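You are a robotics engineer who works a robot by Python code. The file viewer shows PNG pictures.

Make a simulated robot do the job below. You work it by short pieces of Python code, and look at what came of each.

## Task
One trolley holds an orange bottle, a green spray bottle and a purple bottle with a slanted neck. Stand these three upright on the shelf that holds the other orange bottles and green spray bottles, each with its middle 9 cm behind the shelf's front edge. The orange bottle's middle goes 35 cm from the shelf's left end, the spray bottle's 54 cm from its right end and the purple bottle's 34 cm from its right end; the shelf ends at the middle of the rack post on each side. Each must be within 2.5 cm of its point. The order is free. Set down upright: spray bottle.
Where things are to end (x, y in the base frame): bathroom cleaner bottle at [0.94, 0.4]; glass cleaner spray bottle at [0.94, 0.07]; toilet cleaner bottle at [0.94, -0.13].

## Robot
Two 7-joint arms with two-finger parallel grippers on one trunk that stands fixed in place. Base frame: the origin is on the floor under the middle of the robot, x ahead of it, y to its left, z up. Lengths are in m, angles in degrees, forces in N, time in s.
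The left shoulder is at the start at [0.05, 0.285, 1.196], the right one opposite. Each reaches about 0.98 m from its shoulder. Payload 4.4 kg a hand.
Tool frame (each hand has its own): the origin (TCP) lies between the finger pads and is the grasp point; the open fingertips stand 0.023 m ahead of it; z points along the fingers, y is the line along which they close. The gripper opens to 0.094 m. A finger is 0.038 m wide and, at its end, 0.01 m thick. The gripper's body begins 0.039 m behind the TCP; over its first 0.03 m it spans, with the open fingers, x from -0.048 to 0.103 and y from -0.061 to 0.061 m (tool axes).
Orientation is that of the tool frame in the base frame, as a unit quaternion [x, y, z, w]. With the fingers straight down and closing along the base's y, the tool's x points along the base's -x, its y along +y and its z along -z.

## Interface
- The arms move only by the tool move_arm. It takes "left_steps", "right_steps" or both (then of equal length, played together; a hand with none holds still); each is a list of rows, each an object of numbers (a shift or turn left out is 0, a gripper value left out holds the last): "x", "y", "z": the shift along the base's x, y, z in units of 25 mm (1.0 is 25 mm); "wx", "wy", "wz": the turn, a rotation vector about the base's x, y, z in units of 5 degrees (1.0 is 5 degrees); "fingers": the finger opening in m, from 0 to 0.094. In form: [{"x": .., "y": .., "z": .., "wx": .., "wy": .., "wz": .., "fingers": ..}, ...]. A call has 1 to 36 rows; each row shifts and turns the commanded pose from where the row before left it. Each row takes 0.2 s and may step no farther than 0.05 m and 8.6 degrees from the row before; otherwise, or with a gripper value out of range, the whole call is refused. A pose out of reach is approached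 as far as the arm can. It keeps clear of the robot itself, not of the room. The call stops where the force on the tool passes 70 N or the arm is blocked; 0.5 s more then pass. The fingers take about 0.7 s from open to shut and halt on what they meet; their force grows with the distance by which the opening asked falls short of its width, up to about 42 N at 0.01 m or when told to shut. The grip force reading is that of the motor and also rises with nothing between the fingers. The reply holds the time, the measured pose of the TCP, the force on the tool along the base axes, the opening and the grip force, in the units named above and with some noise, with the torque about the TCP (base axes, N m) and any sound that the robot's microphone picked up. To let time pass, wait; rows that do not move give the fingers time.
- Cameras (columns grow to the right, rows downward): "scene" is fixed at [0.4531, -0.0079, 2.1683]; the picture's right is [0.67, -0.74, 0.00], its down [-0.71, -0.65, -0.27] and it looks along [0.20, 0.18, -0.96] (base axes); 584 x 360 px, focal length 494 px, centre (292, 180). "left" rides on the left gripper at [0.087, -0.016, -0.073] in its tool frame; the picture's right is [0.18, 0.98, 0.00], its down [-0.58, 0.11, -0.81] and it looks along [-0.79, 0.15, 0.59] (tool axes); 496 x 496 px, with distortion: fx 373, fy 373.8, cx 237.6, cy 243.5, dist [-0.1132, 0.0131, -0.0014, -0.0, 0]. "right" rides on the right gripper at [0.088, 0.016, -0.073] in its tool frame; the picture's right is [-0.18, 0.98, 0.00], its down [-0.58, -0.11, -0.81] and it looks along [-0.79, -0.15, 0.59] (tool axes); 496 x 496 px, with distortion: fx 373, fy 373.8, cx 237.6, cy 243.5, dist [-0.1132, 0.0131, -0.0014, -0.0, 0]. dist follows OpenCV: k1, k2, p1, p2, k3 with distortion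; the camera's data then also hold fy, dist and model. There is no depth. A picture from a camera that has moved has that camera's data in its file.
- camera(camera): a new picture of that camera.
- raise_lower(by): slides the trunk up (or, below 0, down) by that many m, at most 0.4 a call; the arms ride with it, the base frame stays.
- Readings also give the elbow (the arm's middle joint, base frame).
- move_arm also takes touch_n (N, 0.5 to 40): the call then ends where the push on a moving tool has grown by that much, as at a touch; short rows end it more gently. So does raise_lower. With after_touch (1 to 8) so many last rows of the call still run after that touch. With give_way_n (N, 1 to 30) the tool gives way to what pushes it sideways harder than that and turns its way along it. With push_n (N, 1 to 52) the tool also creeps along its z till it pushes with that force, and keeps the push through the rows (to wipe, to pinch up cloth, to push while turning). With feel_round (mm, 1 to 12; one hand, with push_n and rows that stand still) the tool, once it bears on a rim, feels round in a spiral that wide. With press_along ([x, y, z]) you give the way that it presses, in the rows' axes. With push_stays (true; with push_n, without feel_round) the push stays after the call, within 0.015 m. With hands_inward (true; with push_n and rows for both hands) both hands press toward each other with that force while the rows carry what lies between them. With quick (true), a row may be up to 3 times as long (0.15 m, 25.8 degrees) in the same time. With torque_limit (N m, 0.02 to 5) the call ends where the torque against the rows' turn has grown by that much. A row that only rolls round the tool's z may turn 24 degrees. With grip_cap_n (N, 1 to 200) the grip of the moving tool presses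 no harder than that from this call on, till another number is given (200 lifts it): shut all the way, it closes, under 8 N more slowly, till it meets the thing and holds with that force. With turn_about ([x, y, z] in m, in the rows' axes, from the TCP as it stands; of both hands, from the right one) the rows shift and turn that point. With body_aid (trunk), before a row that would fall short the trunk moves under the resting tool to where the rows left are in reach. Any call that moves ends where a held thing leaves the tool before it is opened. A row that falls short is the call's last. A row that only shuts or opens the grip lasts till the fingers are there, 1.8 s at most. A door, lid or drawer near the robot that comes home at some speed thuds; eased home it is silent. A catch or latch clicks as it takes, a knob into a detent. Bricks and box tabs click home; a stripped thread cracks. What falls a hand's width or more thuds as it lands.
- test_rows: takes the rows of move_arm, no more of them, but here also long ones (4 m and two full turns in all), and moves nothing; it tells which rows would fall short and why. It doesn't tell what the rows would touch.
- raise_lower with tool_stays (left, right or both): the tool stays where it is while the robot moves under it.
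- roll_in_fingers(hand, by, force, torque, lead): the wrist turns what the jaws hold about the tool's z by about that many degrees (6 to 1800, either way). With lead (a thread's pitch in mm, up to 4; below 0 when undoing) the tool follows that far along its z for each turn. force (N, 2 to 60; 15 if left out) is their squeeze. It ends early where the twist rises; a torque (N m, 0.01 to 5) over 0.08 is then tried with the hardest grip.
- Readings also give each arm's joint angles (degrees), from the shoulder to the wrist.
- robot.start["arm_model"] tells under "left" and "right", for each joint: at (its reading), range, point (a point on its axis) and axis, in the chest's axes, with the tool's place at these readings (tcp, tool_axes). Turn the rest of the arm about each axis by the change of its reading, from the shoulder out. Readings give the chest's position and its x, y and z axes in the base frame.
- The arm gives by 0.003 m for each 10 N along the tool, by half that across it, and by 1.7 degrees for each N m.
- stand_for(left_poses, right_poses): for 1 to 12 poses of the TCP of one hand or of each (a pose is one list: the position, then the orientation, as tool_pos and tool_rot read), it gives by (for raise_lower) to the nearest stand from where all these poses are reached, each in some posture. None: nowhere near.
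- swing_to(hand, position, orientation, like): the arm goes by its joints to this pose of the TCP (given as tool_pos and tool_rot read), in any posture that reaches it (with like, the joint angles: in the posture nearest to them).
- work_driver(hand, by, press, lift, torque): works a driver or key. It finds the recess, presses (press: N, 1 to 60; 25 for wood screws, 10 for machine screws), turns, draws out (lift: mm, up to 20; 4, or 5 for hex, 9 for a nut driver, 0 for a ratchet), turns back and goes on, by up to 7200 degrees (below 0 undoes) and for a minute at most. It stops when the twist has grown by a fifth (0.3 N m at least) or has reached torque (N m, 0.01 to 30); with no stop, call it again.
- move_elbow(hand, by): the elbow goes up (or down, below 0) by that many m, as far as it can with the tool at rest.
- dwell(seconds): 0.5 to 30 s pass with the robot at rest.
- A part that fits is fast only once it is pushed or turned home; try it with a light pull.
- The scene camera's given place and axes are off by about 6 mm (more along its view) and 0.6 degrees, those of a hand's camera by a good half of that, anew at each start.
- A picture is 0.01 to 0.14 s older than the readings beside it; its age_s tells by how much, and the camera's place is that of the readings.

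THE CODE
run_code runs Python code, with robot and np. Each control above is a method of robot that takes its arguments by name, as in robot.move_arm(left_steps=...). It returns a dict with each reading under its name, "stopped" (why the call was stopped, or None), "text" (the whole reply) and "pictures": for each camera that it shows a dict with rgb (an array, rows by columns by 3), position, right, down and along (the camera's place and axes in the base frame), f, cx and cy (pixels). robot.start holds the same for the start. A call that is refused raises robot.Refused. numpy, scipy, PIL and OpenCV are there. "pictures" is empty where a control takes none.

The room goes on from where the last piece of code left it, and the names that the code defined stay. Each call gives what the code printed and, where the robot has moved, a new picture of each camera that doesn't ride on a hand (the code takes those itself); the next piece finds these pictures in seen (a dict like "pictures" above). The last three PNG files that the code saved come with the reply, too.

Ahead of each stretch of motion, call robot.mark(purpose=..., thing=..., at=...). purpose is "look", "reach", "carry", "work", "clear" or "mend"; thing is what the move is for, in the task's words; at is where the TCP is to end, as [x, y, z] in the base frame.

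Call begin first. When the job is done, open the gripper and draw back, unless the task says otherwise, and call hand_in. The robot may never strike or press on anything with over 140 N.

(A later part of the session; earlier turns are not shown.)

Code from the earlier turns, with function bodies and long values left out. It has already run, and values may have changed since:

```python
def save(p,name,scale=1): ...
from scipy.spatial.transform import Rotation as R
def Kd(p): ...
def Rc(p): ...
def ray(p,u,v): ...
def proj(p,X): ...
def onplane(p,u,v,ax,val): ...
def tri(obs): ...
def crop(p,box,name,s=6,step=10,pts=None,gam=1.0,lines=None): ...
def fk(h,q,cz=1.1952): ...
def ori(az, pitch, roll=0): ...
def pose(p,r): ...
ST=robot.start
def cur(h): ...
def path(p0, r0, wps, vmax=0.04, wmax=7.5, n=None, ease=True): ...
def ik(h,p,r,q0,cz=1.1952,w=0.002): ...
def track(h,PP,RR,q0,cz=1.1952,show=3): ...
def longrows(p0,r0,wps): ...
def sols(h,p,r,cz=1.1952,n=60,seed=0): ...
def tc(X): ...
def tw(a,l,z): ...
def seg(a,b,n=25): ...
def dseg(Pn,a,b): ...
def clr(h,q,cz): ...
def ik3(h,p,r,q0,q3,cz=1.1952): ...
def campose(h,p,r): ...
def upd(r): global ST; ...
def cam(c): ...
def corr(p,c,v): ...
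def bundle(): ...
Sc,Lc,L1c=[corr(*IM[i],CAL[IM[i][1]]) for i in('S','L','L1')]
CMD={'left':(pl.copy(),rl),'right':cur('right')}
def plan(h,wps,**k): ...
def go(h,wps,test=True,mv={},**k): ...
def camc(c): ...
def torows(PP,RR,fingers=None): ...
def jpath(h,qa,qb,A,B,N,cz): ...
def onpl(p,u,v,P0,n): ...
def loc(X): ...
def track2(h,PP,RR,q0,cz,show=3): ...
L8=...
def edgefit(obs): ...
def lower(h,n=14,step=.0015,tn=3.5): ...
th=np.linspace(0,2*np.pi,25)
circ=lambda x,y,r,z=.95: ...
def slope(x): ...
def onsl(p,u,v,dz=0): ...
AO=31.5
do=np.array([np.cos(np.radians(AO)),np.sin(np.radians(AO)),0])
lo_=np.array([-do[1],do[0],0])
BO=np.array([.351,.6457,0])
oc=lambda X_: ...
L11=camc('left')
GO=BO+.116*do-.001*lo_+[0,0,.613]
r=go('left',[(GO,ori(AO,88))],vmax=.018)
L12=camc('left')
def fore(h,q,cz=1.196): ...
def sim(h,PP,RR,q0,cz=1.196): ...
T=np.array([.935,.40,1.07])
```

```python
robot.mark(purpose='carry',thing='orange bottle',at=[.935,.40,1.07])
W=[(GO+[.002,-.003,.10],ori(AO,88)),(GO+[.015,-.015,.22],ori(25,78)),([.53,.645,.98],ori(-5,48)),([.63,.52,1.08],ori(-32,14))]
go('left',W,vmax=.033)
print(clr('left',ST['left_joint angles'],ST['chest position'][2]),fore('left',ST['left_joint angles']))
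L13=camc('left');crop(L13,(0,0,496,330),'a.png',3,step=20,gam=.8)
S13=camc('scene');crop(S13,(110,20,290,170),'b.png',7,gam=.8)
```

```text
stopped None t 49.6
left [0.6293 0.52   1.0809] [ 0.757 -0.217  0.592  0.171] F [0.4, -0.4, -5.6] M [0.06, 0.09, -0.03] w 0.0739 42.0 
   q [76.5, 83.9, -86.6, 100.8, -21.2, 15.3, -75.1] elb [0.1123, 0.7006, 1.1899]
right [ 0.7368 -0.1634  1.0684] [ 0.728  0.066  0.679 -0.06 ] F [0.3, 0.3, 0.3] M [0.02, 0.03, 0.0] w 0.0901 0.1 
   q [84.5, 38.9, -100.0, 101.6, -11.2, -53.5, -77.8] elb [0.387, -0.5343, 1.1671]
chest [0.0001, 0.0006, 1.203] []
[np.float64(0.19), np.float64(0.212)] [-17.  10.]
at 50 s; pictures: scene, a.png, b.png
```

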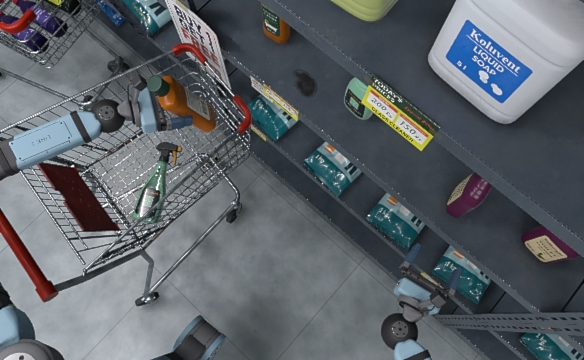

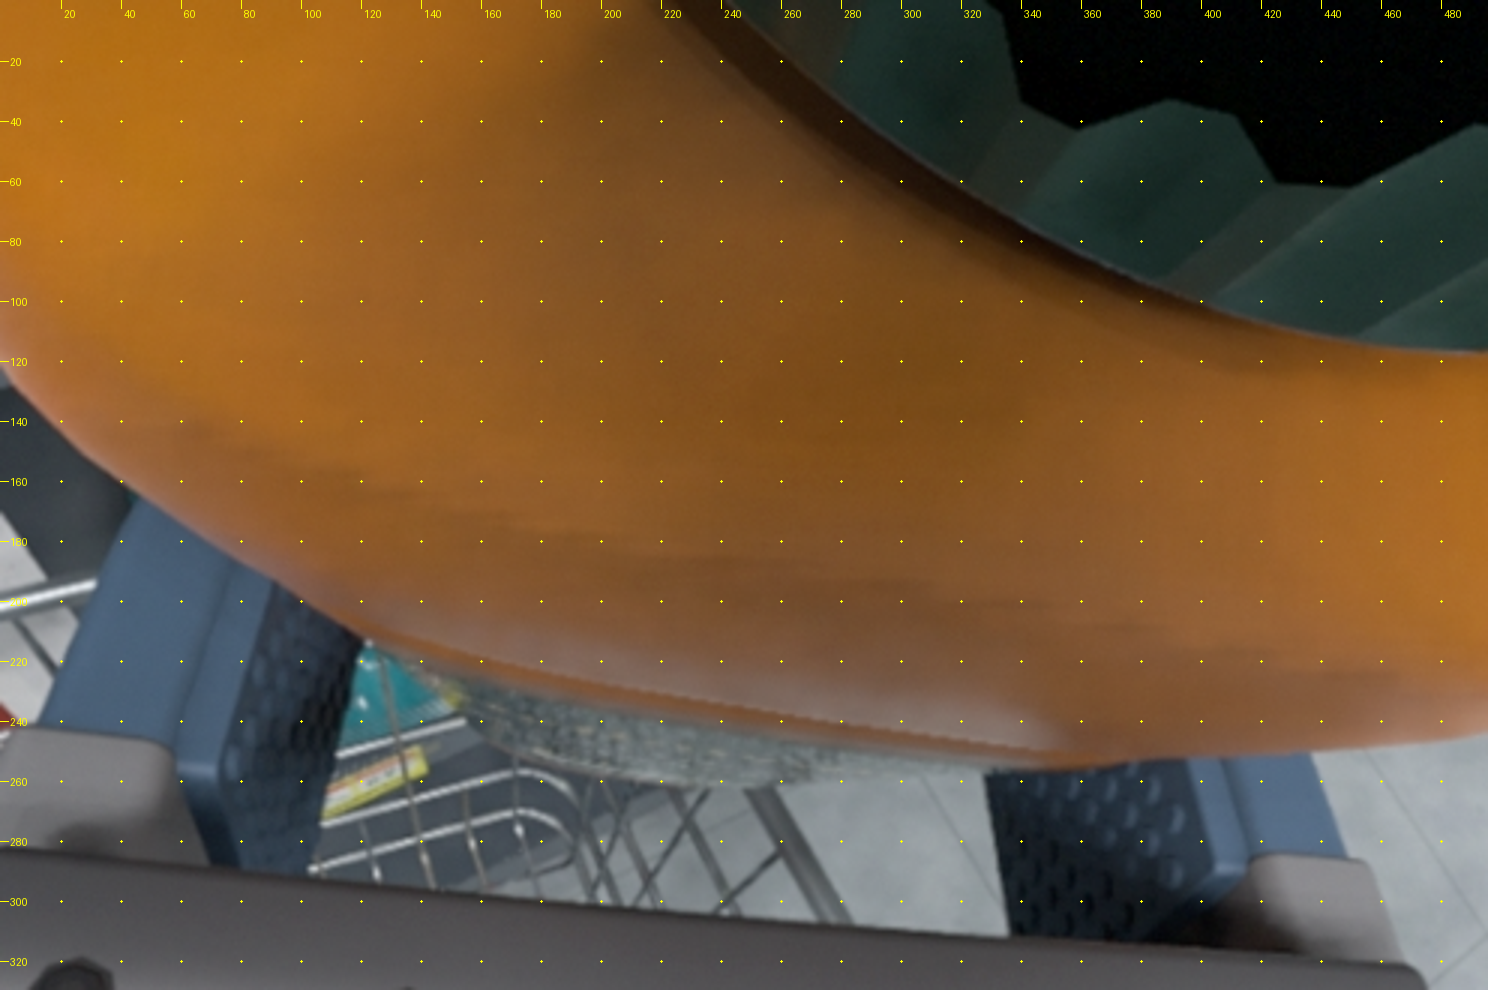

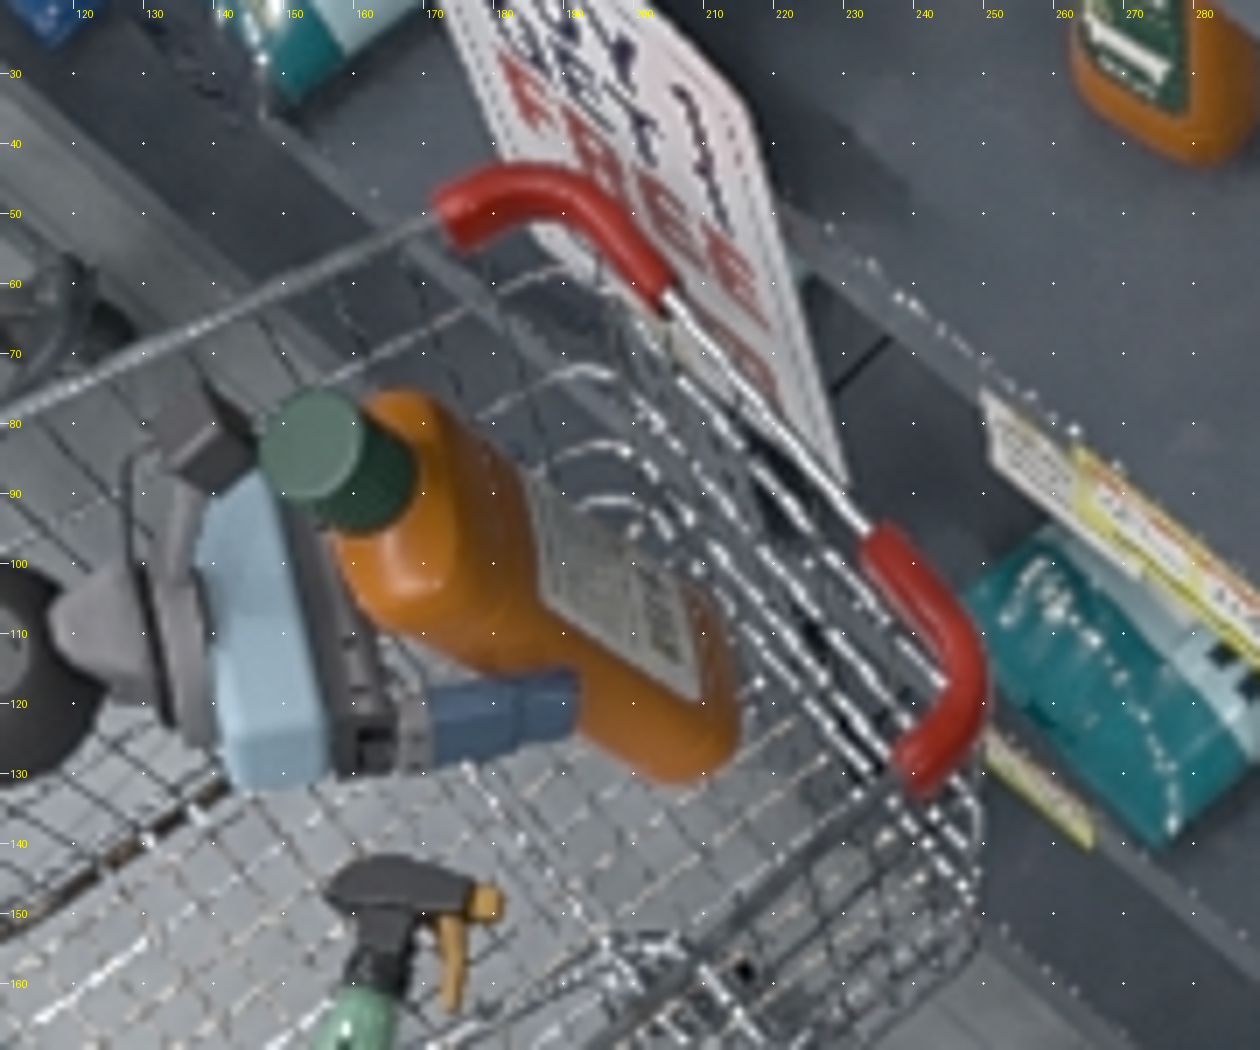

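```python
def tl(h,X_,st=None):
    st=st or ST;return R.from_quat(st[h+'_tool_rot']).inv().apply(np.array(X_)-st[h+'_tool_pos'])
tp=np.array(ST['left_tool_pos']);Q=R.from_quat(ST['left_tool_rot']).as_matrix()
print('length',oc(onsl(Sc,142.5,129,.012)))
print('cap top',tl('left',onpl(S13,154,83,tp,Q[:,1])),'cap base',tl('left',onpl(S13,161,88,tp,Q[:,1])))
for q in[(240,262),(300,255),(200,235),(350,255)]:
    w=Q.T@ray(L13,*q)[1];print(q,np.degrees(np.arctan2(w[2],-w[0])))
def model_or(ang,s0=.116,dz=.005):
    a=np.radians(ang);u=np.array([np.cos(a),0,-np.sin(a)]);n=np.array([np.sin(a),0,np.cos(a)]);c0=np.array([0,0,dz]);out=[]
    for s,wy,wn in[(0.004,.037,.024),(.19,.039,.025),(.222,.017,.017),(.252,.016,.016)]:
        e=2/3 if wy>.02 else 1
        ring=c0+(s-s0)*u+np.outer(np.sign(np.cos(th))*abs(np.cos(th))**e*wy,[0,1,0])+np.outer(np.sign(np.sin(th))*abs(np.sin(th))**e*wn,n)
        out.append(ring)
    return out
crop(S13,(130,60,230,145),'a.png',12,gam=.8,lines=[tp+r_@Q.T for r_ in model_or(30)])
```

```text
length [ 0.2475 -0.0048  0.6165]
cap top [ 0.1162  0.     -0.052 ] cap base [ 0.0907  0.     -0.0377]
(240, 262) 34.0358250821543
(300, 255) 36.13068567831423
(200, 235) 37.498630738927446
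(350, 255) 37.018955704373944
at 50 s; pictures: a.png
```

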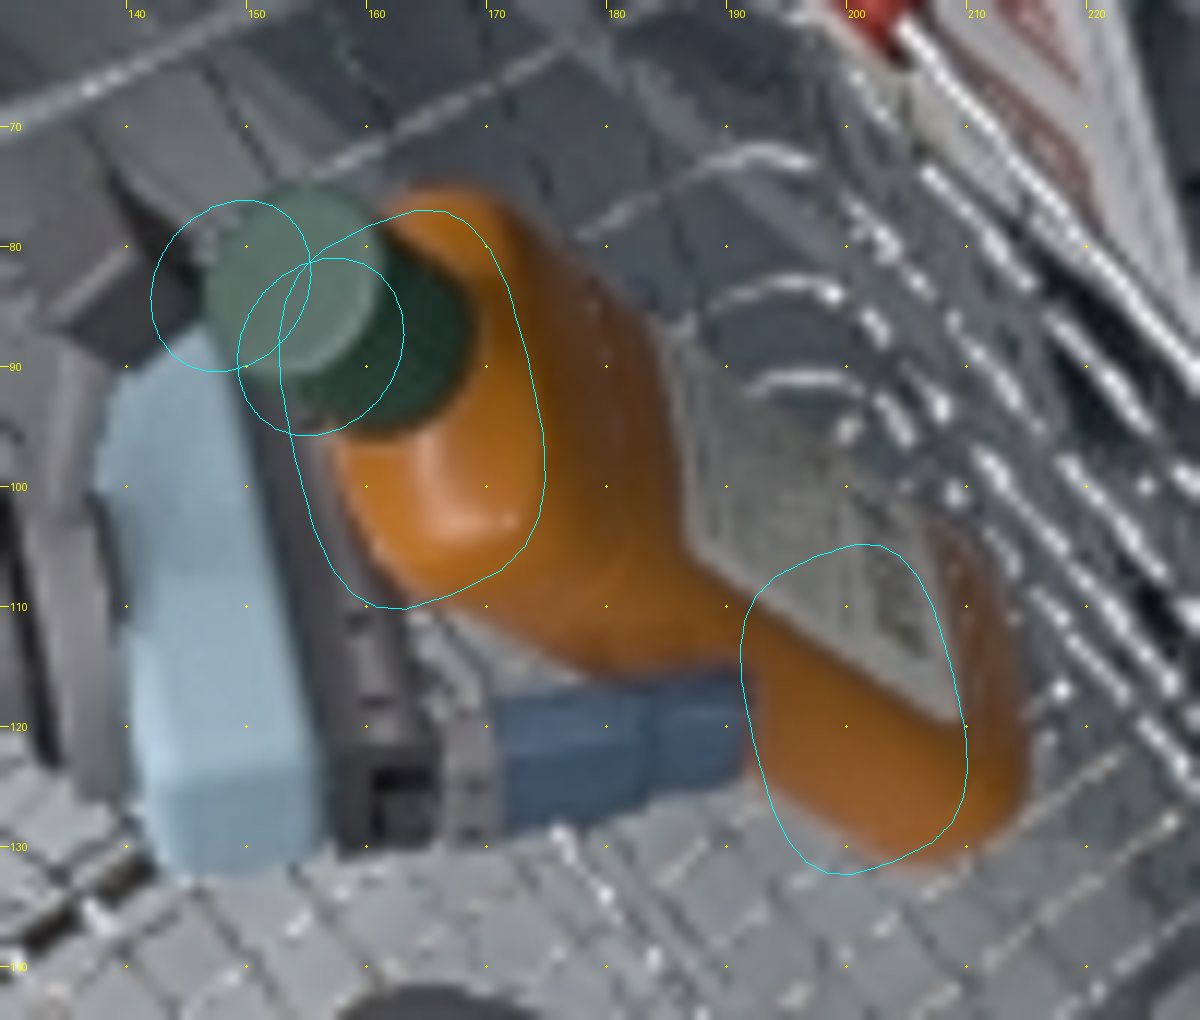

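```python
for azf in(0,-8,-15):
    d=np.array([np.cos(np.radians(azf)),np.sin(np.radians(azf)),0]);T=np.array([.94,.40,1.075])-.014*d
    W=[([.72,.45,1.10],ori(-18,29)),(T-.125*d+[0,0,.028],ori(azf,31)),(T,ori(azf,31))]
    rows,PP,RR=plan('left',W,vmax=.03);Q_=sim('left',PP,RR,ST['left_joint angles'],1.2);print(azf,len(rows),np.min([clr('left',q,1.2) for q in Q_],0))
    for q in Q_[::2]: print('   ',q.round(0),fk('left',q,1.2)[2][3].round(2))
```

```text
0 13 [0.187 0.209]
    [ 77.  84. -87. 101. -22.  15. -74.] [0.11 0.7  1.19]
    [ 102.   78. -112.  101.  -64.   10.  -26.] [0.15 0.69 1.22]
    [ 108.   69. -117.   98. -106.   18.   24.] [0.21 0.67 1.24]
    [ 104.   60. -111.   94. -125.   29.   49.] [0.27 0.64 1.25]
    [ 101.   51. -108.   87. -133.   38.   62.] [0.32 0.6  1.25]
    [  99.   45. -109.   75. -127.   34.   57.] [0.36 0.57 1.24]
    [  96.   37. -109.   59. -118.   28.   47.] [0.4  0.52 1.23]
-8 13 [0.187 0.209]
    [ 77.  84. -87. 101. -22.  15. -74.] [0.11 0.7  1.19]
    [ 103.   78. -113.  101.  -65.   10.  -25.] [0.15 0.69 1.22]
    [ 108.   69. -117.   98. -106.   17.   24.] [0.21 0.67 1.24]
    [ 105.   61. -113.   92. -117.   24.   39.] [0.26 0.64 1.25]
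    [ 103.   53. -112.   84. -120.   28.   47.] [0.31 0.61 1.25]
    [ 101.   45. -112.   72. -112.   25.   40.] [0.35 0.57 1.25]
    [  97.   37. -110.   57. -100.   22.   26.] [0.39 0.52 1.23]
-15 13 [0.187 0.209]
    [ 77.  84. -87. 101. -22.  15. -74.] [0.11 0.7  1.19]
    [ 104.   78. -114.  102.  -66.   10.  -23.] [0.15 0.69 1.22]
    [ 108.   69. -116.   99. -107.   18.   25.] [0.21 0.67 1.24]
    [ 107.   61. -116.   91. -107.   21.   29.] [0.26 0.64 1.25]
    [ 105.   53. -115.   80. -100.   21.   24.] [0.31 0.61 1.26]
    [ 101.   46. -112.   68.  -90.   21.   14.] [0.35 0.57 1.25]
    [  94.   38. -106.   54.  -80.   22.    0.] [0.39 0.53 1.22]
at 50 s; pictures: none, as the robot has not moved
```

```python
T=np.array([.926,.40,1.075])
go('left',[([.72,.45,1.105],ori(-18,29)),(T+[-.105,0,.033],ori(0,31))],vmax=.03)
def model2(ang,piv=(.019,.005),sp=.135):
    a=np.radians(ang);u=np.array([np.cos(a),0,-np.sin(a)]);return [r_+np.array([piv[0],0,piv[1]]) for r_ in model_or(ang,sp,0)]
S14=camc('scene');tp=np.array(ST['left_tool_pos']);Q=R.from_quat(ST['left_tool_rot']).as_matrix()
crop(S14,(190,10,310,130),'a.png',10,gam=.8,lines=[tp+r_@Q.T for r_ in model2(31)])
L14=camc('left');crop(L14,(0,0,496,330),'b.png',2,step=20,gam=.8)
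```

```text
stopped None t 52.3
left [0.8215 0.3998 1.1102] [ 0.87  -0.001  0.494  0.   ] F [0.4, 0.0, -5.7] M [0.02, 0.09, 0.0] w 0.074 41.5 
   q [103.1, 48.9, -110.5, 83.0, -129.3, 36.5, 60.5] elb [0.3335, 0.5872, 1.2563]
right [ 0.737  -0.1635  1.0681] [ 0.728  0.067  0.68  -0.061] F [-1.4, 0.3, 0.6] M [-0.04, -0.01, 0.0] w 0.0901 0.1 
   q [85.2, 39.1, -99.9, 101.9, -10.3, -53.5, -78.3] elb [0.386, -0.5324, 1.1651]
chest [0.0007, 0.0001, 1.1958] []
at 52 s; pictures: scene, a.png, b.png
```

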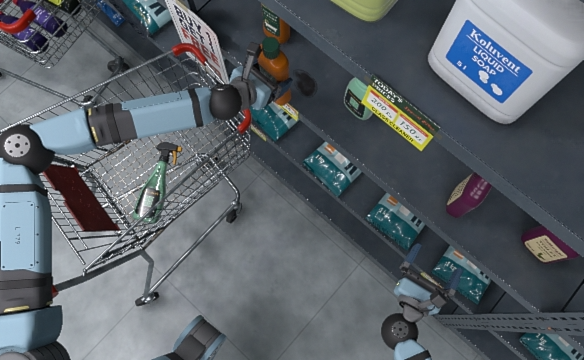

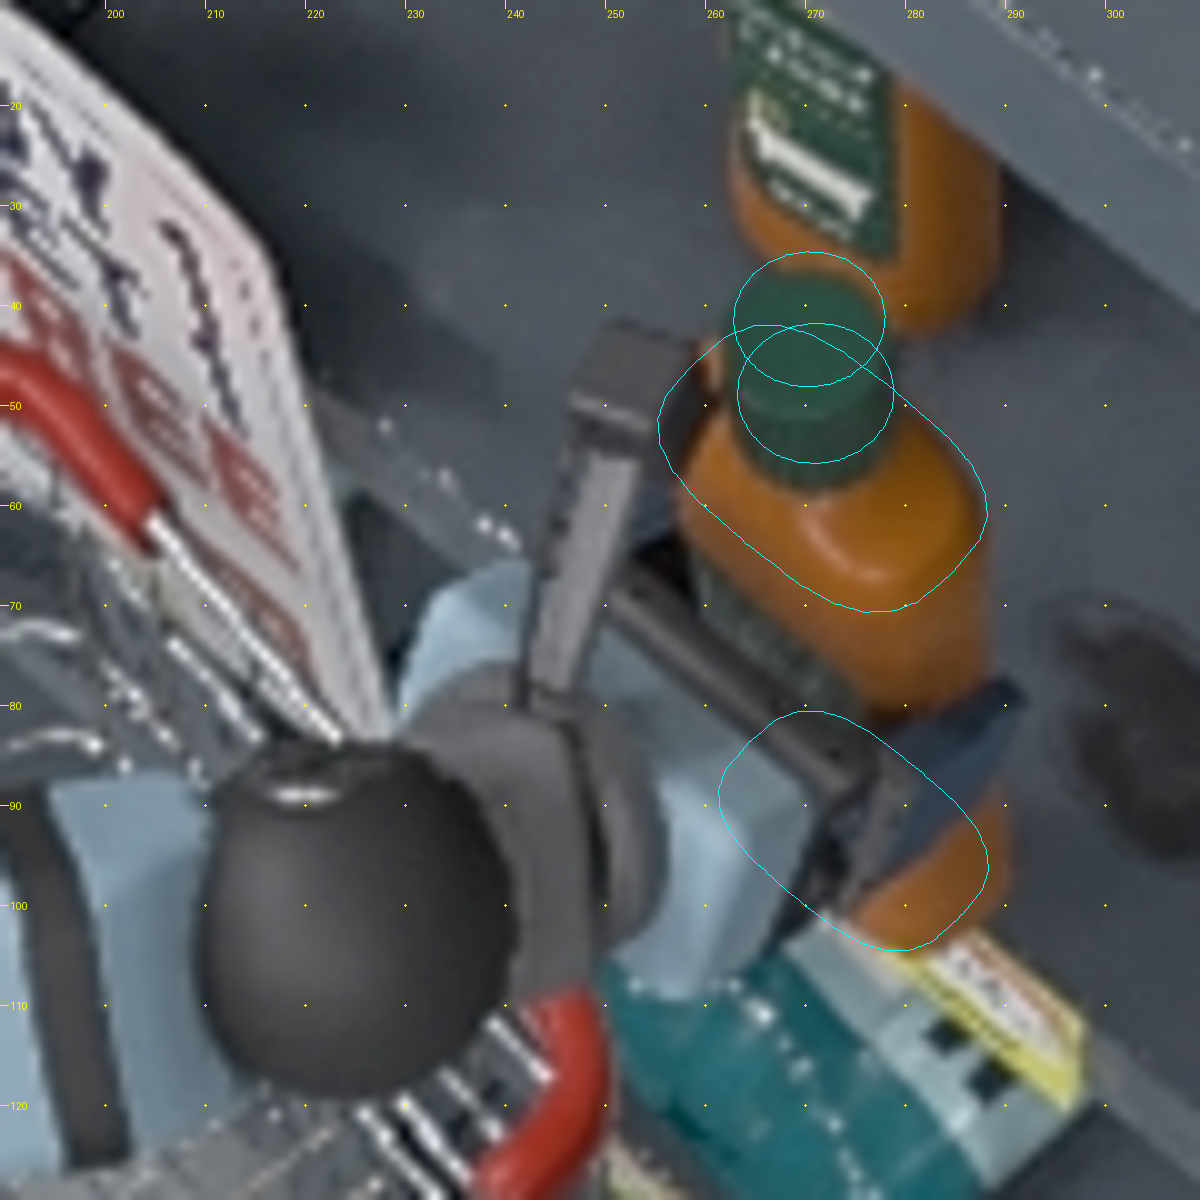

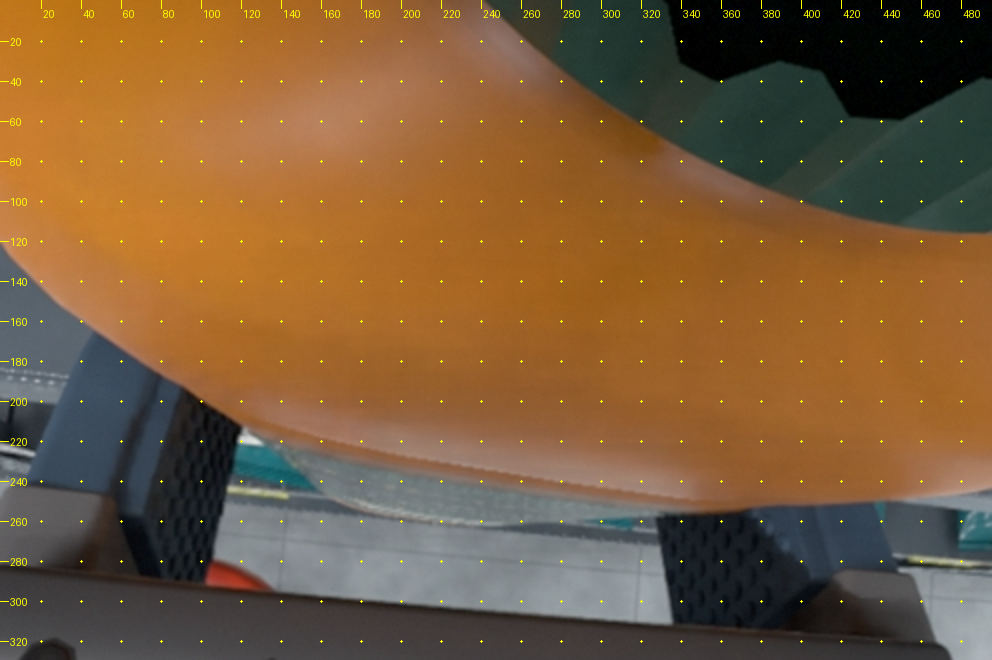

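```python
T=np.array([.924,.402,1.083])
robot.mark(purpose='carry',thing='orange bottle',at=[.924,.402,1.071])
go('left',[(T+[-.025,0,.013],ori(0,31.5)),(T,ori(0,31.5))],vmax=.022)
r=lower('left',n=18,tn=4.5)
S15=camc('scene');crop(S15,(230,0,350,110),'a.png',10,gam=.8,lines=[circ(.94,.40,.025)])
L15=camc('left');crop(L15,(0,0,496,330),'b.png',2,step=20,gam=.8)
```

```text
stopped None t 54.0
left [0.924  0.4015 1.0827] [0.871 0.    0.491 0.   ] F [-0.3, 0.2, -6.0] M [-0.02, 0.07, -0.01] w 0.074 42.1 
   q [97.3, 34.8, -110.5, 55.8, -112.0, 27.4, 43.0] elb [0.4046, 0.5077, 1.2315]
right [ 0.737  -0.1637  1.0682] [ 0.728  0.067  0.68  -0.061] F [0.4, 0.3, -0.2] M [0.02, 0.03, -0.04] w 0.0901 0.0 
   q [85.4, 39.1, -99.9, 102.0, -10.0, -53.5, -78.5] elb [0.3855, -0.5347, 1.1614]
chest [0.001, 0.0012, 1.1952] []
stopped stopped in row 13 (left hand): the force on the tool changed by as much as was asked; the commanded pose now lies on the row's line, as far along as the tool got t 57.1
left [0.9246 0.4016 1.0699] [ 0.871 -0.002  0.491 -0.001] F [0.6, 0.3, -1.8] M [0.06, 0.0, 0.0] w 0.074 42.4 
   q [96.8, 34.3, -112.0, 55.4, -113.0, 26.0, 44.8] elb [0.4049, 0.5078, 1.2316]
right [ 0.7364 -0.1638  1.0684] [ 0.729  0.066  0.679 -0.06 ] F [0.0, -0.2, 0.1] M [-0.02, 0.0, 0.03] w 0.0901 0.0 
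   q [85.4, 39.1, -99.8, 102.0, -10.0, -53.5, -78.5] elb [0.3855, -0.5347, 1.1614]
chest [-0.0001, 0.0006, 1.1921] []
at 57 s; pictures: scene, a.png, b.png
```

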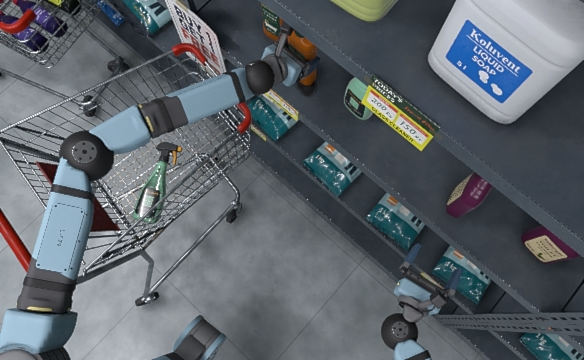

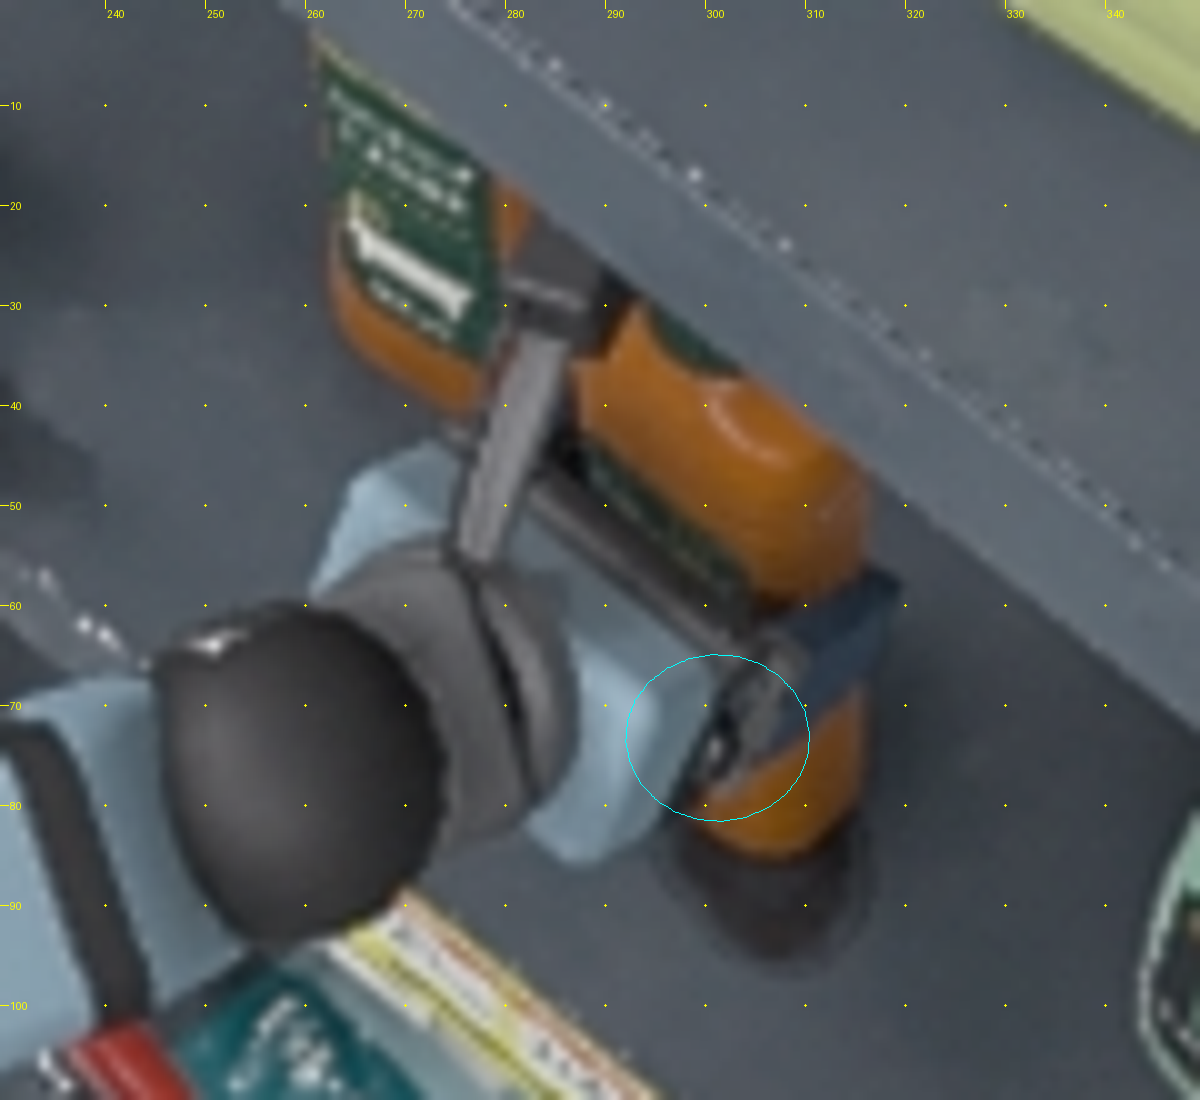

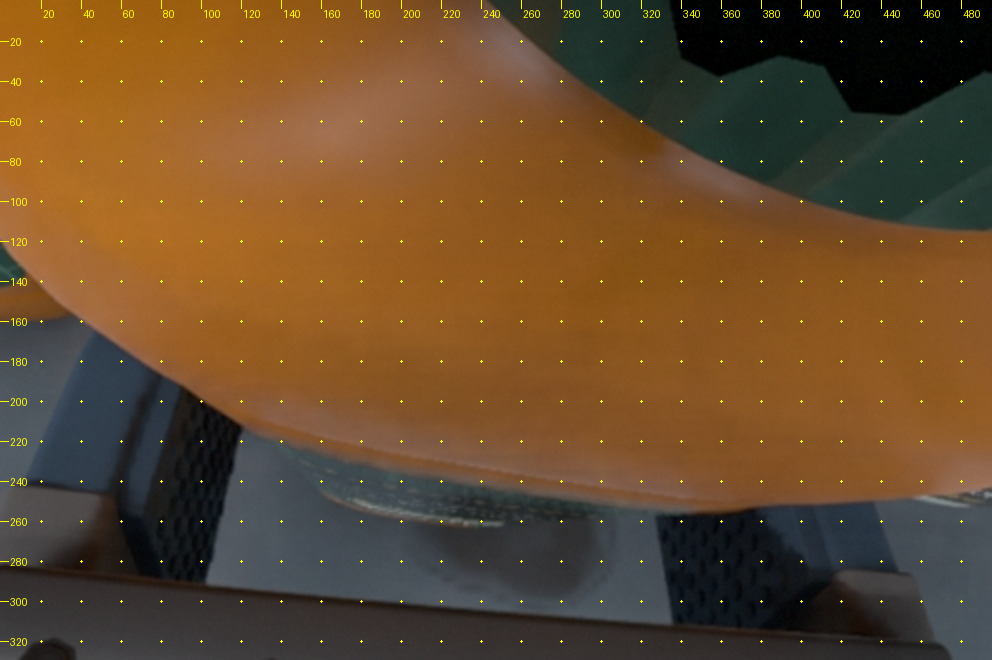

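```python
p,rr_=CMD['left'];END=p+[-.13,.01,.02]
robot.mark(purpose='clear',thing='orange bottle',at=END.tolist())
rows,PP,RR=plan('left',[(p+[-.06,0,.006],ori(0,31.5)),(END,ori(2,34))],vmax=.025)
r=robot.move_arm(left_steps=[{'fingers':.094}]+rows);upd(r);CMD['left']=(PP[-1],RR[-1])
S16=camc('scene');crop(S16,(230,0,350,110),'a.png',8,gam=.8,lines=[circ(.94,.40,.025)])
L16=camc('left');crop(L16,(0,0,496,330),'b.png',3,step=20,gam=.8)
GL=np.array([onsl(L8,*q,.01) for q in[(253.5,56),(242.5,80),(233,100),(221,120),(213,140),(207.5,160),(203.5,183)]]);GR=np.array([onsl(L8,*q,.01) for q in[(274.5,59),(273,80),(271.5,100),(272,120),(272,140),(268,160),(261,187)]])
AG=27.;dg=np.array([np.cos(np.radians(AG)),np.sin(np.radians(AG)),0]);lg=np.array([-dg[1],dg[0],0]);BG=np.array([.348,.547,0])
gc=lambda X_:np.array([(X_-BG)@dg,(X_-BG)@lg,X_[2]])
print(np.array([gc(x) for x in GL]),np.array([gc(x) for x in GR]))
```

```text
stopped None t 60.5
left [0.7943 0.4123 1.0886] [ 0.883  0.016  0.47  -0.007] F [0.1, 0.5, -0.3] M [0.04, 0.01, 0.01] w 0.0936 0.2 
   q [103.0, 51.9, -111.5, 87.1, -129.5, 39.5, 62.2] elb [0.3189, 0.6063, 1.2526]
right [ 0.7363 -0.1638  1.0687] [ 0.729  0.066  0.679 -0.06 ] F [0.2, -0.8, 0.4] M [0.01, 0.0, 0.0] w 0.0901 0.0 
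   q [85.2, 39.1, -99.9, 101.9, -10.2, -53.5, -78.4] elb [0.3852, -0.5316, 1.1632]
chest [-0.0, 0.0002, 1.1948] []
[[0.2016 0.0173 0.6125]
 [0.1698 0.0228 0.6111]
 [0.1419 0.0281 0.6099]
 [0.1119 0.037  0.6085]
 [0.0816 0.0411 0.6072]
 [0.0505 0.042  0.6059]
 [0.0132 0.0397 0.6045]] [[ 0.2051 -0.0093  0.6132]
 [ 0.1801 -0.0153  0.6123]
 [ 0.155  -0.0213  0.6114]
 [ 0.1295 -0.0303  0.6106]
 [ 0.1023 -0.0391  0.6097]
 [ 0.0722 -0.0428  0.6085]
 [ 0.0279 -0.0458  0.6068]]
at 61 s; pictures: scene, a.png, b.png
```

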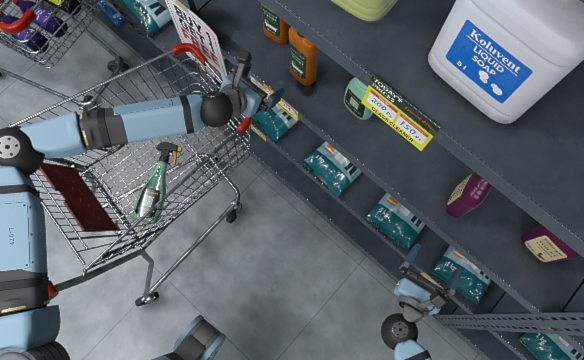

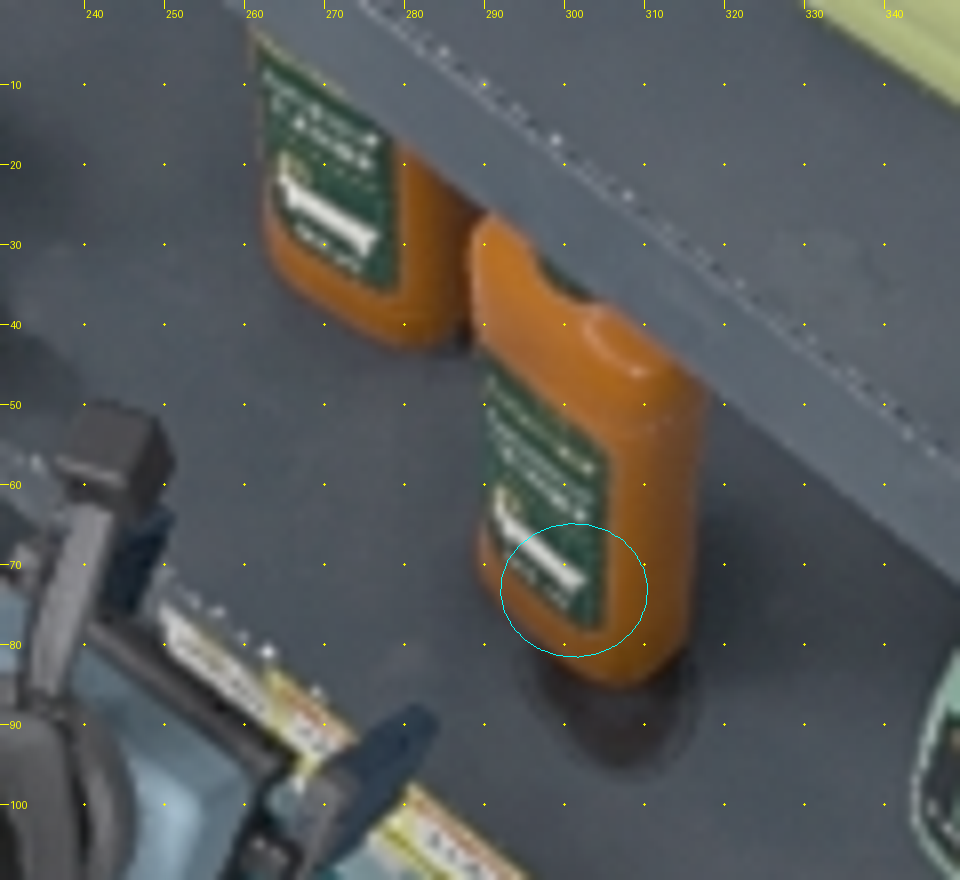

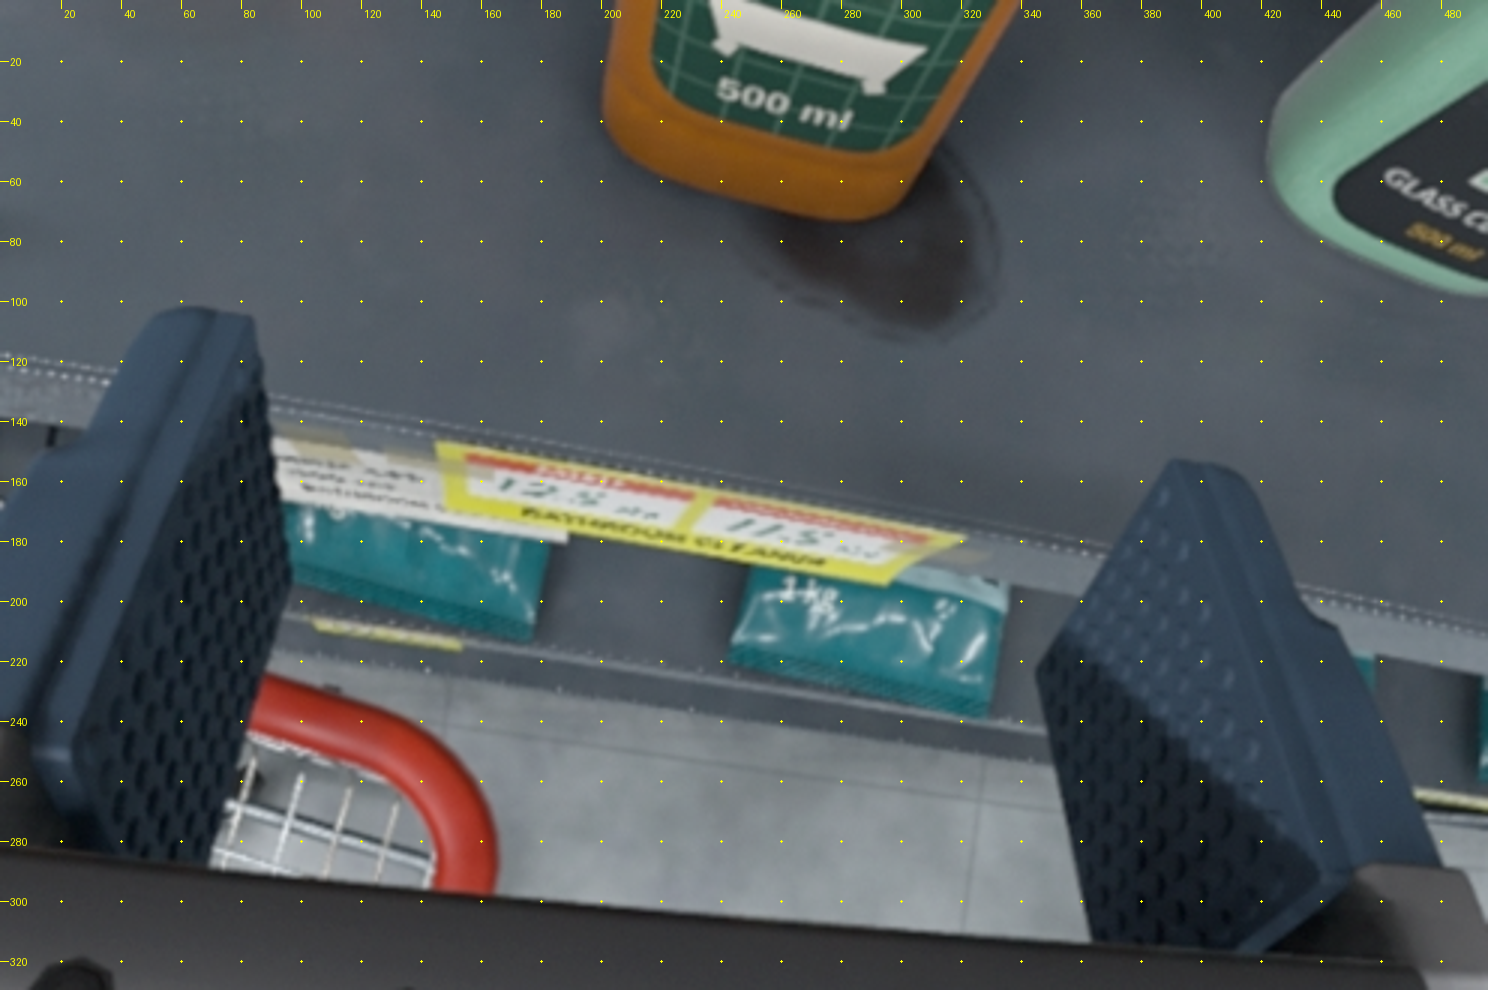

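```python
print('orange front',onplane(L16,250,68,2,.953),onplane(L16,201,40,2,.96),onplane(L16,303,62,2,.96))
AG=29.;dg=np.array([np.cos(np.radians(AG)),np.sin(np.radians(AG)),0]);lg=np.array([-dg[1],dg[0],0]);BG=np.array([.3497,.5437,0])
GG=BG+.105*dg+[0,0,.613]
W=[([.60,.56,1.03],ori(15,58)),(GG+[.025,.01,.26],ori(AG,80)),(GG+[0,0,.085],ori(AG,88))]
rows,PP,RR=plan('left',W+[(GG,ori(AG,88))],vmax=.037);Q_=sim('left',PP,RR,ST['left_joint angles'])
for q in Q_[::2].tolist()+[Q_[-1]]: print(np.round(q),fk('left',q)[2][3].round(2),np.array(clr('left',q,1.195)))
ok=np.min([clr('left',q,1.195) for q in Q_],0);print(ok)
if ok.min()>.098:
    robot.mark(purpose='reach',thing='spray bottle',at=GG.tolist())
    go('left',W,vmax=.037)
    print(clr('left',ST['left_joint angles'],ST['chest position'][2]))
    L17=camc('left');crop(L17,(60,0,420,330),'a.png',4,step=10,gam=.8)
```

```text
orange front [0.9186 0.3976 0.953 ] [0.9274 0.4341 0.96  ] [0.9281 0.3621 0.96  ]
[ 103.   52. -112.   87. -129.   39.   62.] [0.32 0.6  1.25] [0.232 0.233]
[ 106.   59. -113.   93. -123.   44.   58.] [0.28 0.63 1.25] [0.229 0.226]
[ 108.   67. -115.   98. -118.   49.   53.] [0.22 0.66 1.24] [0.224 0.218]
[ 109.   74. -116.  102. -114.   55.   50.] [0.18 0.68 1.23] [0.219 0.209]
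[ 110.   80. -117.  106. -111.   60.   49.] [0.14 0.69 1.22] [0.215 0.198]
[ 108.   85. -119.  108. -109.   63.   50.] [0.1 0.7 1.2] [0.198 0.175]
[ 104.   88. -123.  108. -107.   62.   52.] [0.08 0.7  1.19] [0.171 0.154]
[  99.   86. -127.  105. -105.   58.   54.] [0.1  0.7  1.19] [0.154 0.144]
[  92.   80. -131.  101. -104.   49.   56.] [0.14 0.7  1.19] [0.144 0.135]
[  84.   72. -133.   93.  -99.   40.   55.] [0.19 0.68 1.17] [0.144 0.132]
[  74.   65. -133.   84.  -96.   31.   55.] [0.23 0.66 1.13] [0.147 0.141]
[  72.   63. -133.   81.  -94.   29.   54.] [0.24 0.65 1.12] [0.148 0.143]
[0.143 0.132]
stopped None t 64.8
left [0.4404 0.5934 0.6959] [ 0.967  0.253  0.015 -0.004] F [0.0, -0.5, -0.2] M [-0.03, 0.01, -0.01] w 0.0936 0.1 
   q [75.4, 73.3, -123.3, 92.0, -100.6, 42.0, 54.7] elb [0.1811, 0.68, 1.1497]
right [ 0.7363 -0.1639  1.0688] [ 0.728  0.067  0.68  -0.061] F [-0.1, -0.4, -0.3] M [0.01, -0.01, 0.04] w 0.0901 0.0 
   q [85.1, 39.1, -99.9, 101.9, -10.4, -53.5, -78.3] elb [0.3881, -0.5363, 1.1645]
chest [-0.0004, 0.0001, 1.1967] []
[np.float64(0.131), np.float64(0.132)]
at 65 s; pictures: scene, a.png
```

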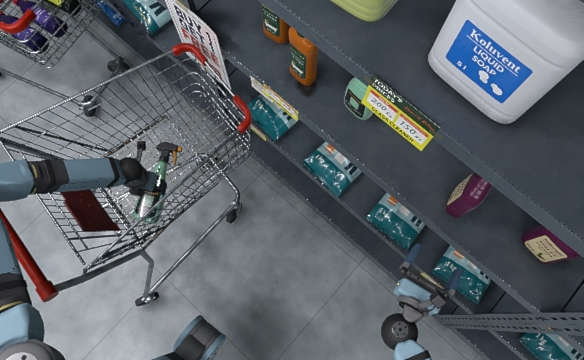

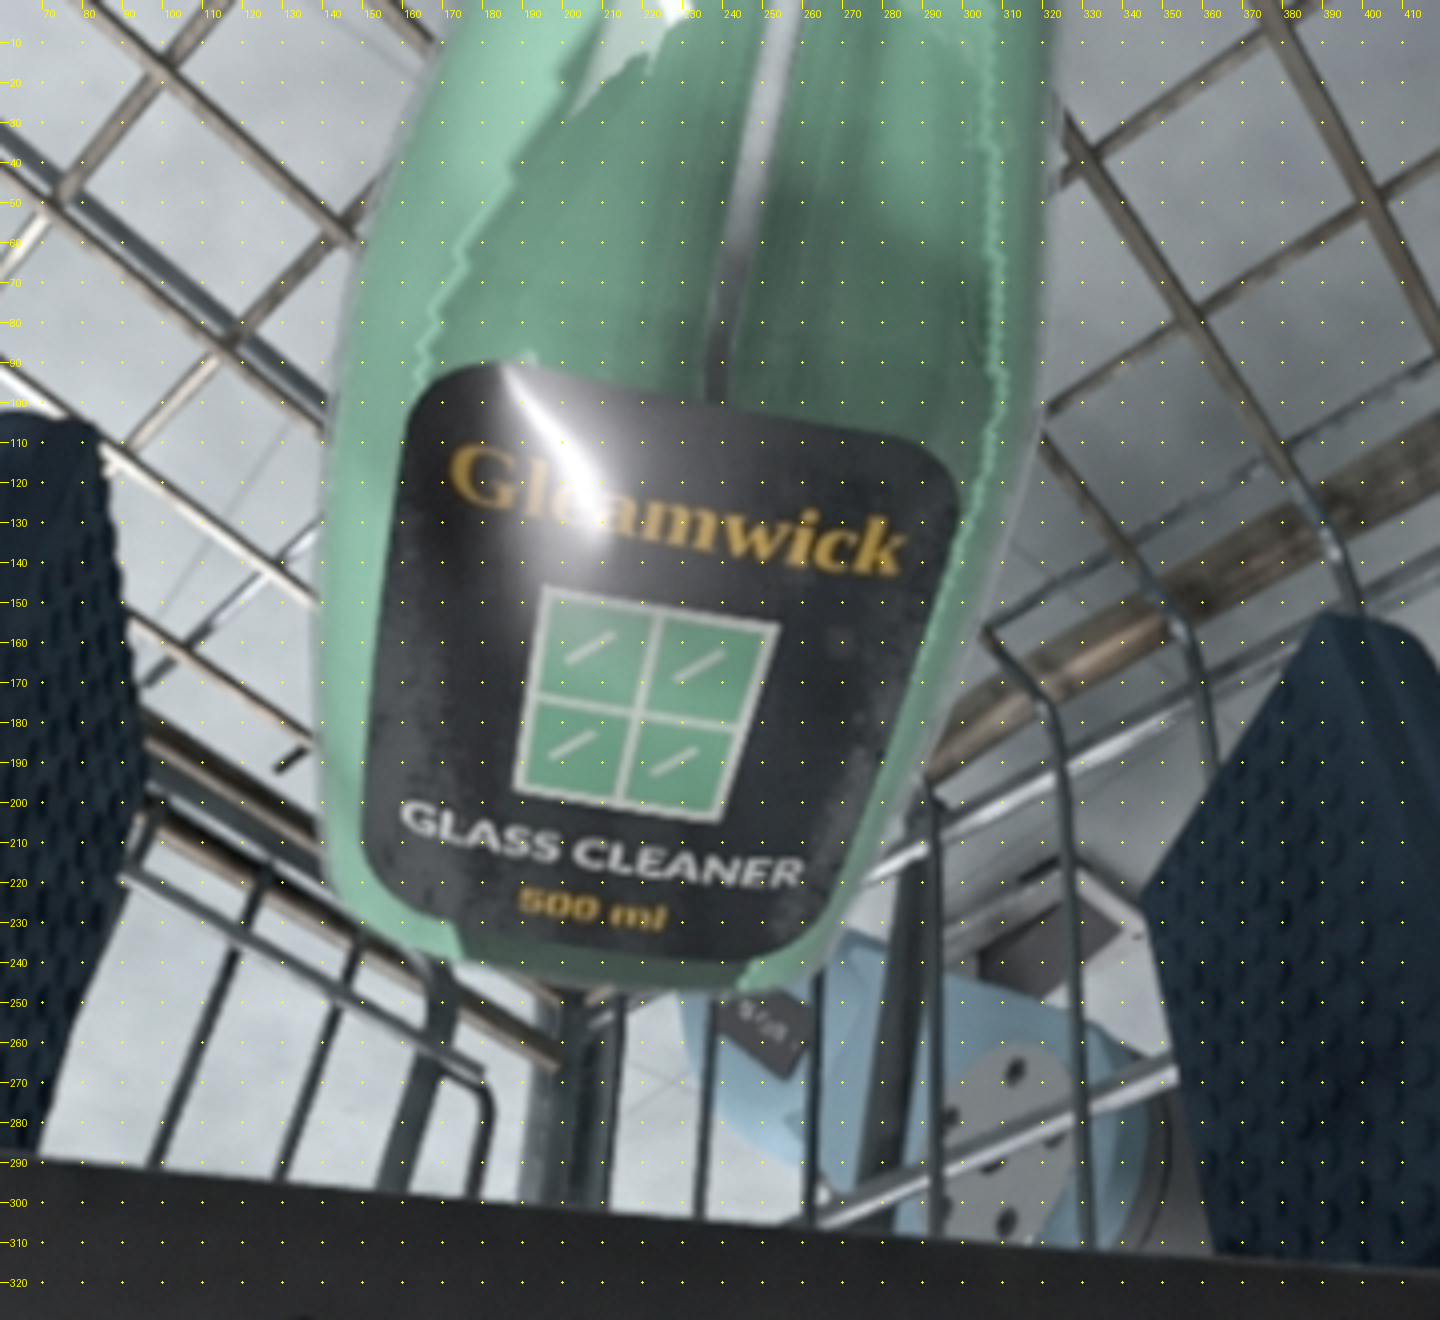

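```python
for k,o in {'win':[(L1c,225.5,254),(L8,239.7,162),(L17,219.5,178)],'winTR':[(L1c,227.5,239.5),(L8,252.5,152),(L17,254.5,155.5)],'winBL':[(L1c,223.5,269),(L8,227,171.5),(L17,187.5,197.5),(L11,308,287)],'winTL':[(L1c,211,249),(L8,233,148.5),(L17,195,145.5),(L11,330,260)]}.items():
    x,e=tri(o);print(k,gc(x),e)
EL=np.array([gc(onsl(L17,*q,.012)) for q in[(168,10),(155,45),(144,80),(139,120),(137,160),(138,200)]]);ER=np.array([gc(onsl(L17,*q,.012)) for q in[(325,10),(324,45),(320.5,90),(312,130),(298,170),(283,205)]])
print(EL,ER);print('base',gc(onsl(L17,210,246,.03)),gc(onsl(L1c,246,285,.012)),gc(onsl(Sc,144,221,.012)),'top',gc(onsl(L1c,148,121,.015)))
s=np.linspace(0,.2,201);w=np.interp(s,[0,.01,.06,.085,.11,.14,.17,.2],[.075,.085,.086,.083,.074,.055,.04,.027]);t=np.interp(s,[0,.09,.14,.2],[.05,.05,.04,.027])
V=w*t*.85;print('vol',V.sum()*1e-3*1e6,'com',(V*s).sum()/V.sum(),'with head',((V*s).sum()/V.sum()*.54+.03*.24)/.57)
```

```text
win [0.0685 0.001  0.6349] [0.0014, 0.0012, 0.001]
winTR [ 0.0859 -0.0124  0.6359] [0.0015, 0.0014, 0.0013]
winBL [0.0494 0.0151 0.631 ] [0.0008, 0.0011, 0.0013, 0.0005]
winTL [0.0846 0.0146 0.6328] [0.0015, 0.0008, 0.0017, 0.0005]
[[0.13   0.0326 0.6112]
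 [0.1146 0.0371 0.6105]
 [0.0973 0.0415 0.6098]
 [0.0749 0.0438 0.6088]
 [0.0481 0.0451 0.6077]
 [0.0151 0.045  0.6064]] [[ 0.1425 -0.0276  0.613 ]
 [ 0.129  -0.0322  0.6126]
 [ 0.1087 -0.0382  0.6119]
 [ 0.0867 -0.0419  0.6112]
 [ 0.0594 -0.0435  0.6101]
 [ 0.0298 -0.0437  0.609 ]]
base [ 0.0011 -0.0028  0.6249] [-0.0019  0.0023  0.6067] [ 0.0012 -0.0017  0.6069] top [ 0.274  -0.0076  0.6208]
vol 529.8903267777778 com 0.0781210011320244 with head 0.08664094844086523
at 65 s; pictures: none, as the robot has not moved
```

```python
print('tag',[onplane(Sc,*q,0,x) for x in(.848,.852) for q in[(361,102),(420.5,151)]],'lip',onplane(Sc,350,73,0,.852),'top',onplane(Sc,350,59,0,.854),'lower edge',onplane(Sc,322,130,0,.854))
GG=BG+.104*dg+.0007*lg+[0,0,.614]
robot.mark(purpose='reach',thing='spray bottle',at=GG.tolist())
r=go('left',[(GG,ori(AG,88))],vmax=.016)
if r['stopped'] is None and np.linalg.norm(r['left_contact_force'])<6:
    upd(robot.move_arm(left_steps=[{'fingers':0.0}]))
print(clr('left',ST['left_joint angles'],ST['chest position'][2]))
L18=camc('left');crop(L18,(0,0,496,330),'a.png',3,step=20,gam=.8)
```

```text
tag [array([0.848 , 0.1654, 1.26  ]), array([0.848 , 0.0141, 1.2552]), array([0.852 , 0.1672, 1.2508]), array([0.852 , 0.0144, 1.246 ])] lip [0.852  0.2066 1.3233] top [0.854  0.2142 1.364 ] lower edge [0.854  0.2503 0.949 ]
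stopped None t 66.6
left [0.4397 0.5945 0.6117] [ 0.967  0.254  0.017 -0.005] F [0.1, -0.1, -0.8] M [-0.02, 0.0, -0.02] w 0.0936 0.0 
   q [65.4, 64.9, -122.8, 81.2, -98.0, 33.0, 54.2] elb [0.2198, 0.6594, 1.1058]
right [ 0.7364 -0.1637  1.0687] [ 0.728  0.067  0.68  -0.061] F [-0.1, 0.5, 0.6] M [0.01, -0.01, 0.01] w 0.0901 0.1 
   q [85.1, 39.1, -99.8, 101.9, -10.4, -53.5, -78.3] elb [0.3881, -0.5363, 1.1645]
chest [-0.0003, 0.0002, 1.1967] []
stopped None t 67.6
left [0.4396 0.5943 0.6119] [ 0.968  0.251  0.017 -0.005] F [-0.2, -0.5, 0.7] M [0.07, -0.12, 0.05] w 0.0801 42.0 
   q [65.3, 64.9, -122.8, 81.3, -98.3, 33.0, 54.1] elb [0.2198, 0.6594, 1.1058]
right [ 0.7363 -0.1638  1.0687] [ 0.729  0.066  0.679 -0.061] F [0.2, 0.3, 0.3] M [0.01, 0.01, -0.01] w 0.0901 0.0 
   q [85.1, 39.1, -99.8, 101.9, -10.4, -53.5, -78.3] elb [0.3881, -0.5363, 1.1645]
chest [-0.0004, 0.0001, 1.1967] []
[np.float64(0.127), np.float64(0.143)]
at 68 s; pictures: scene, a.png
```

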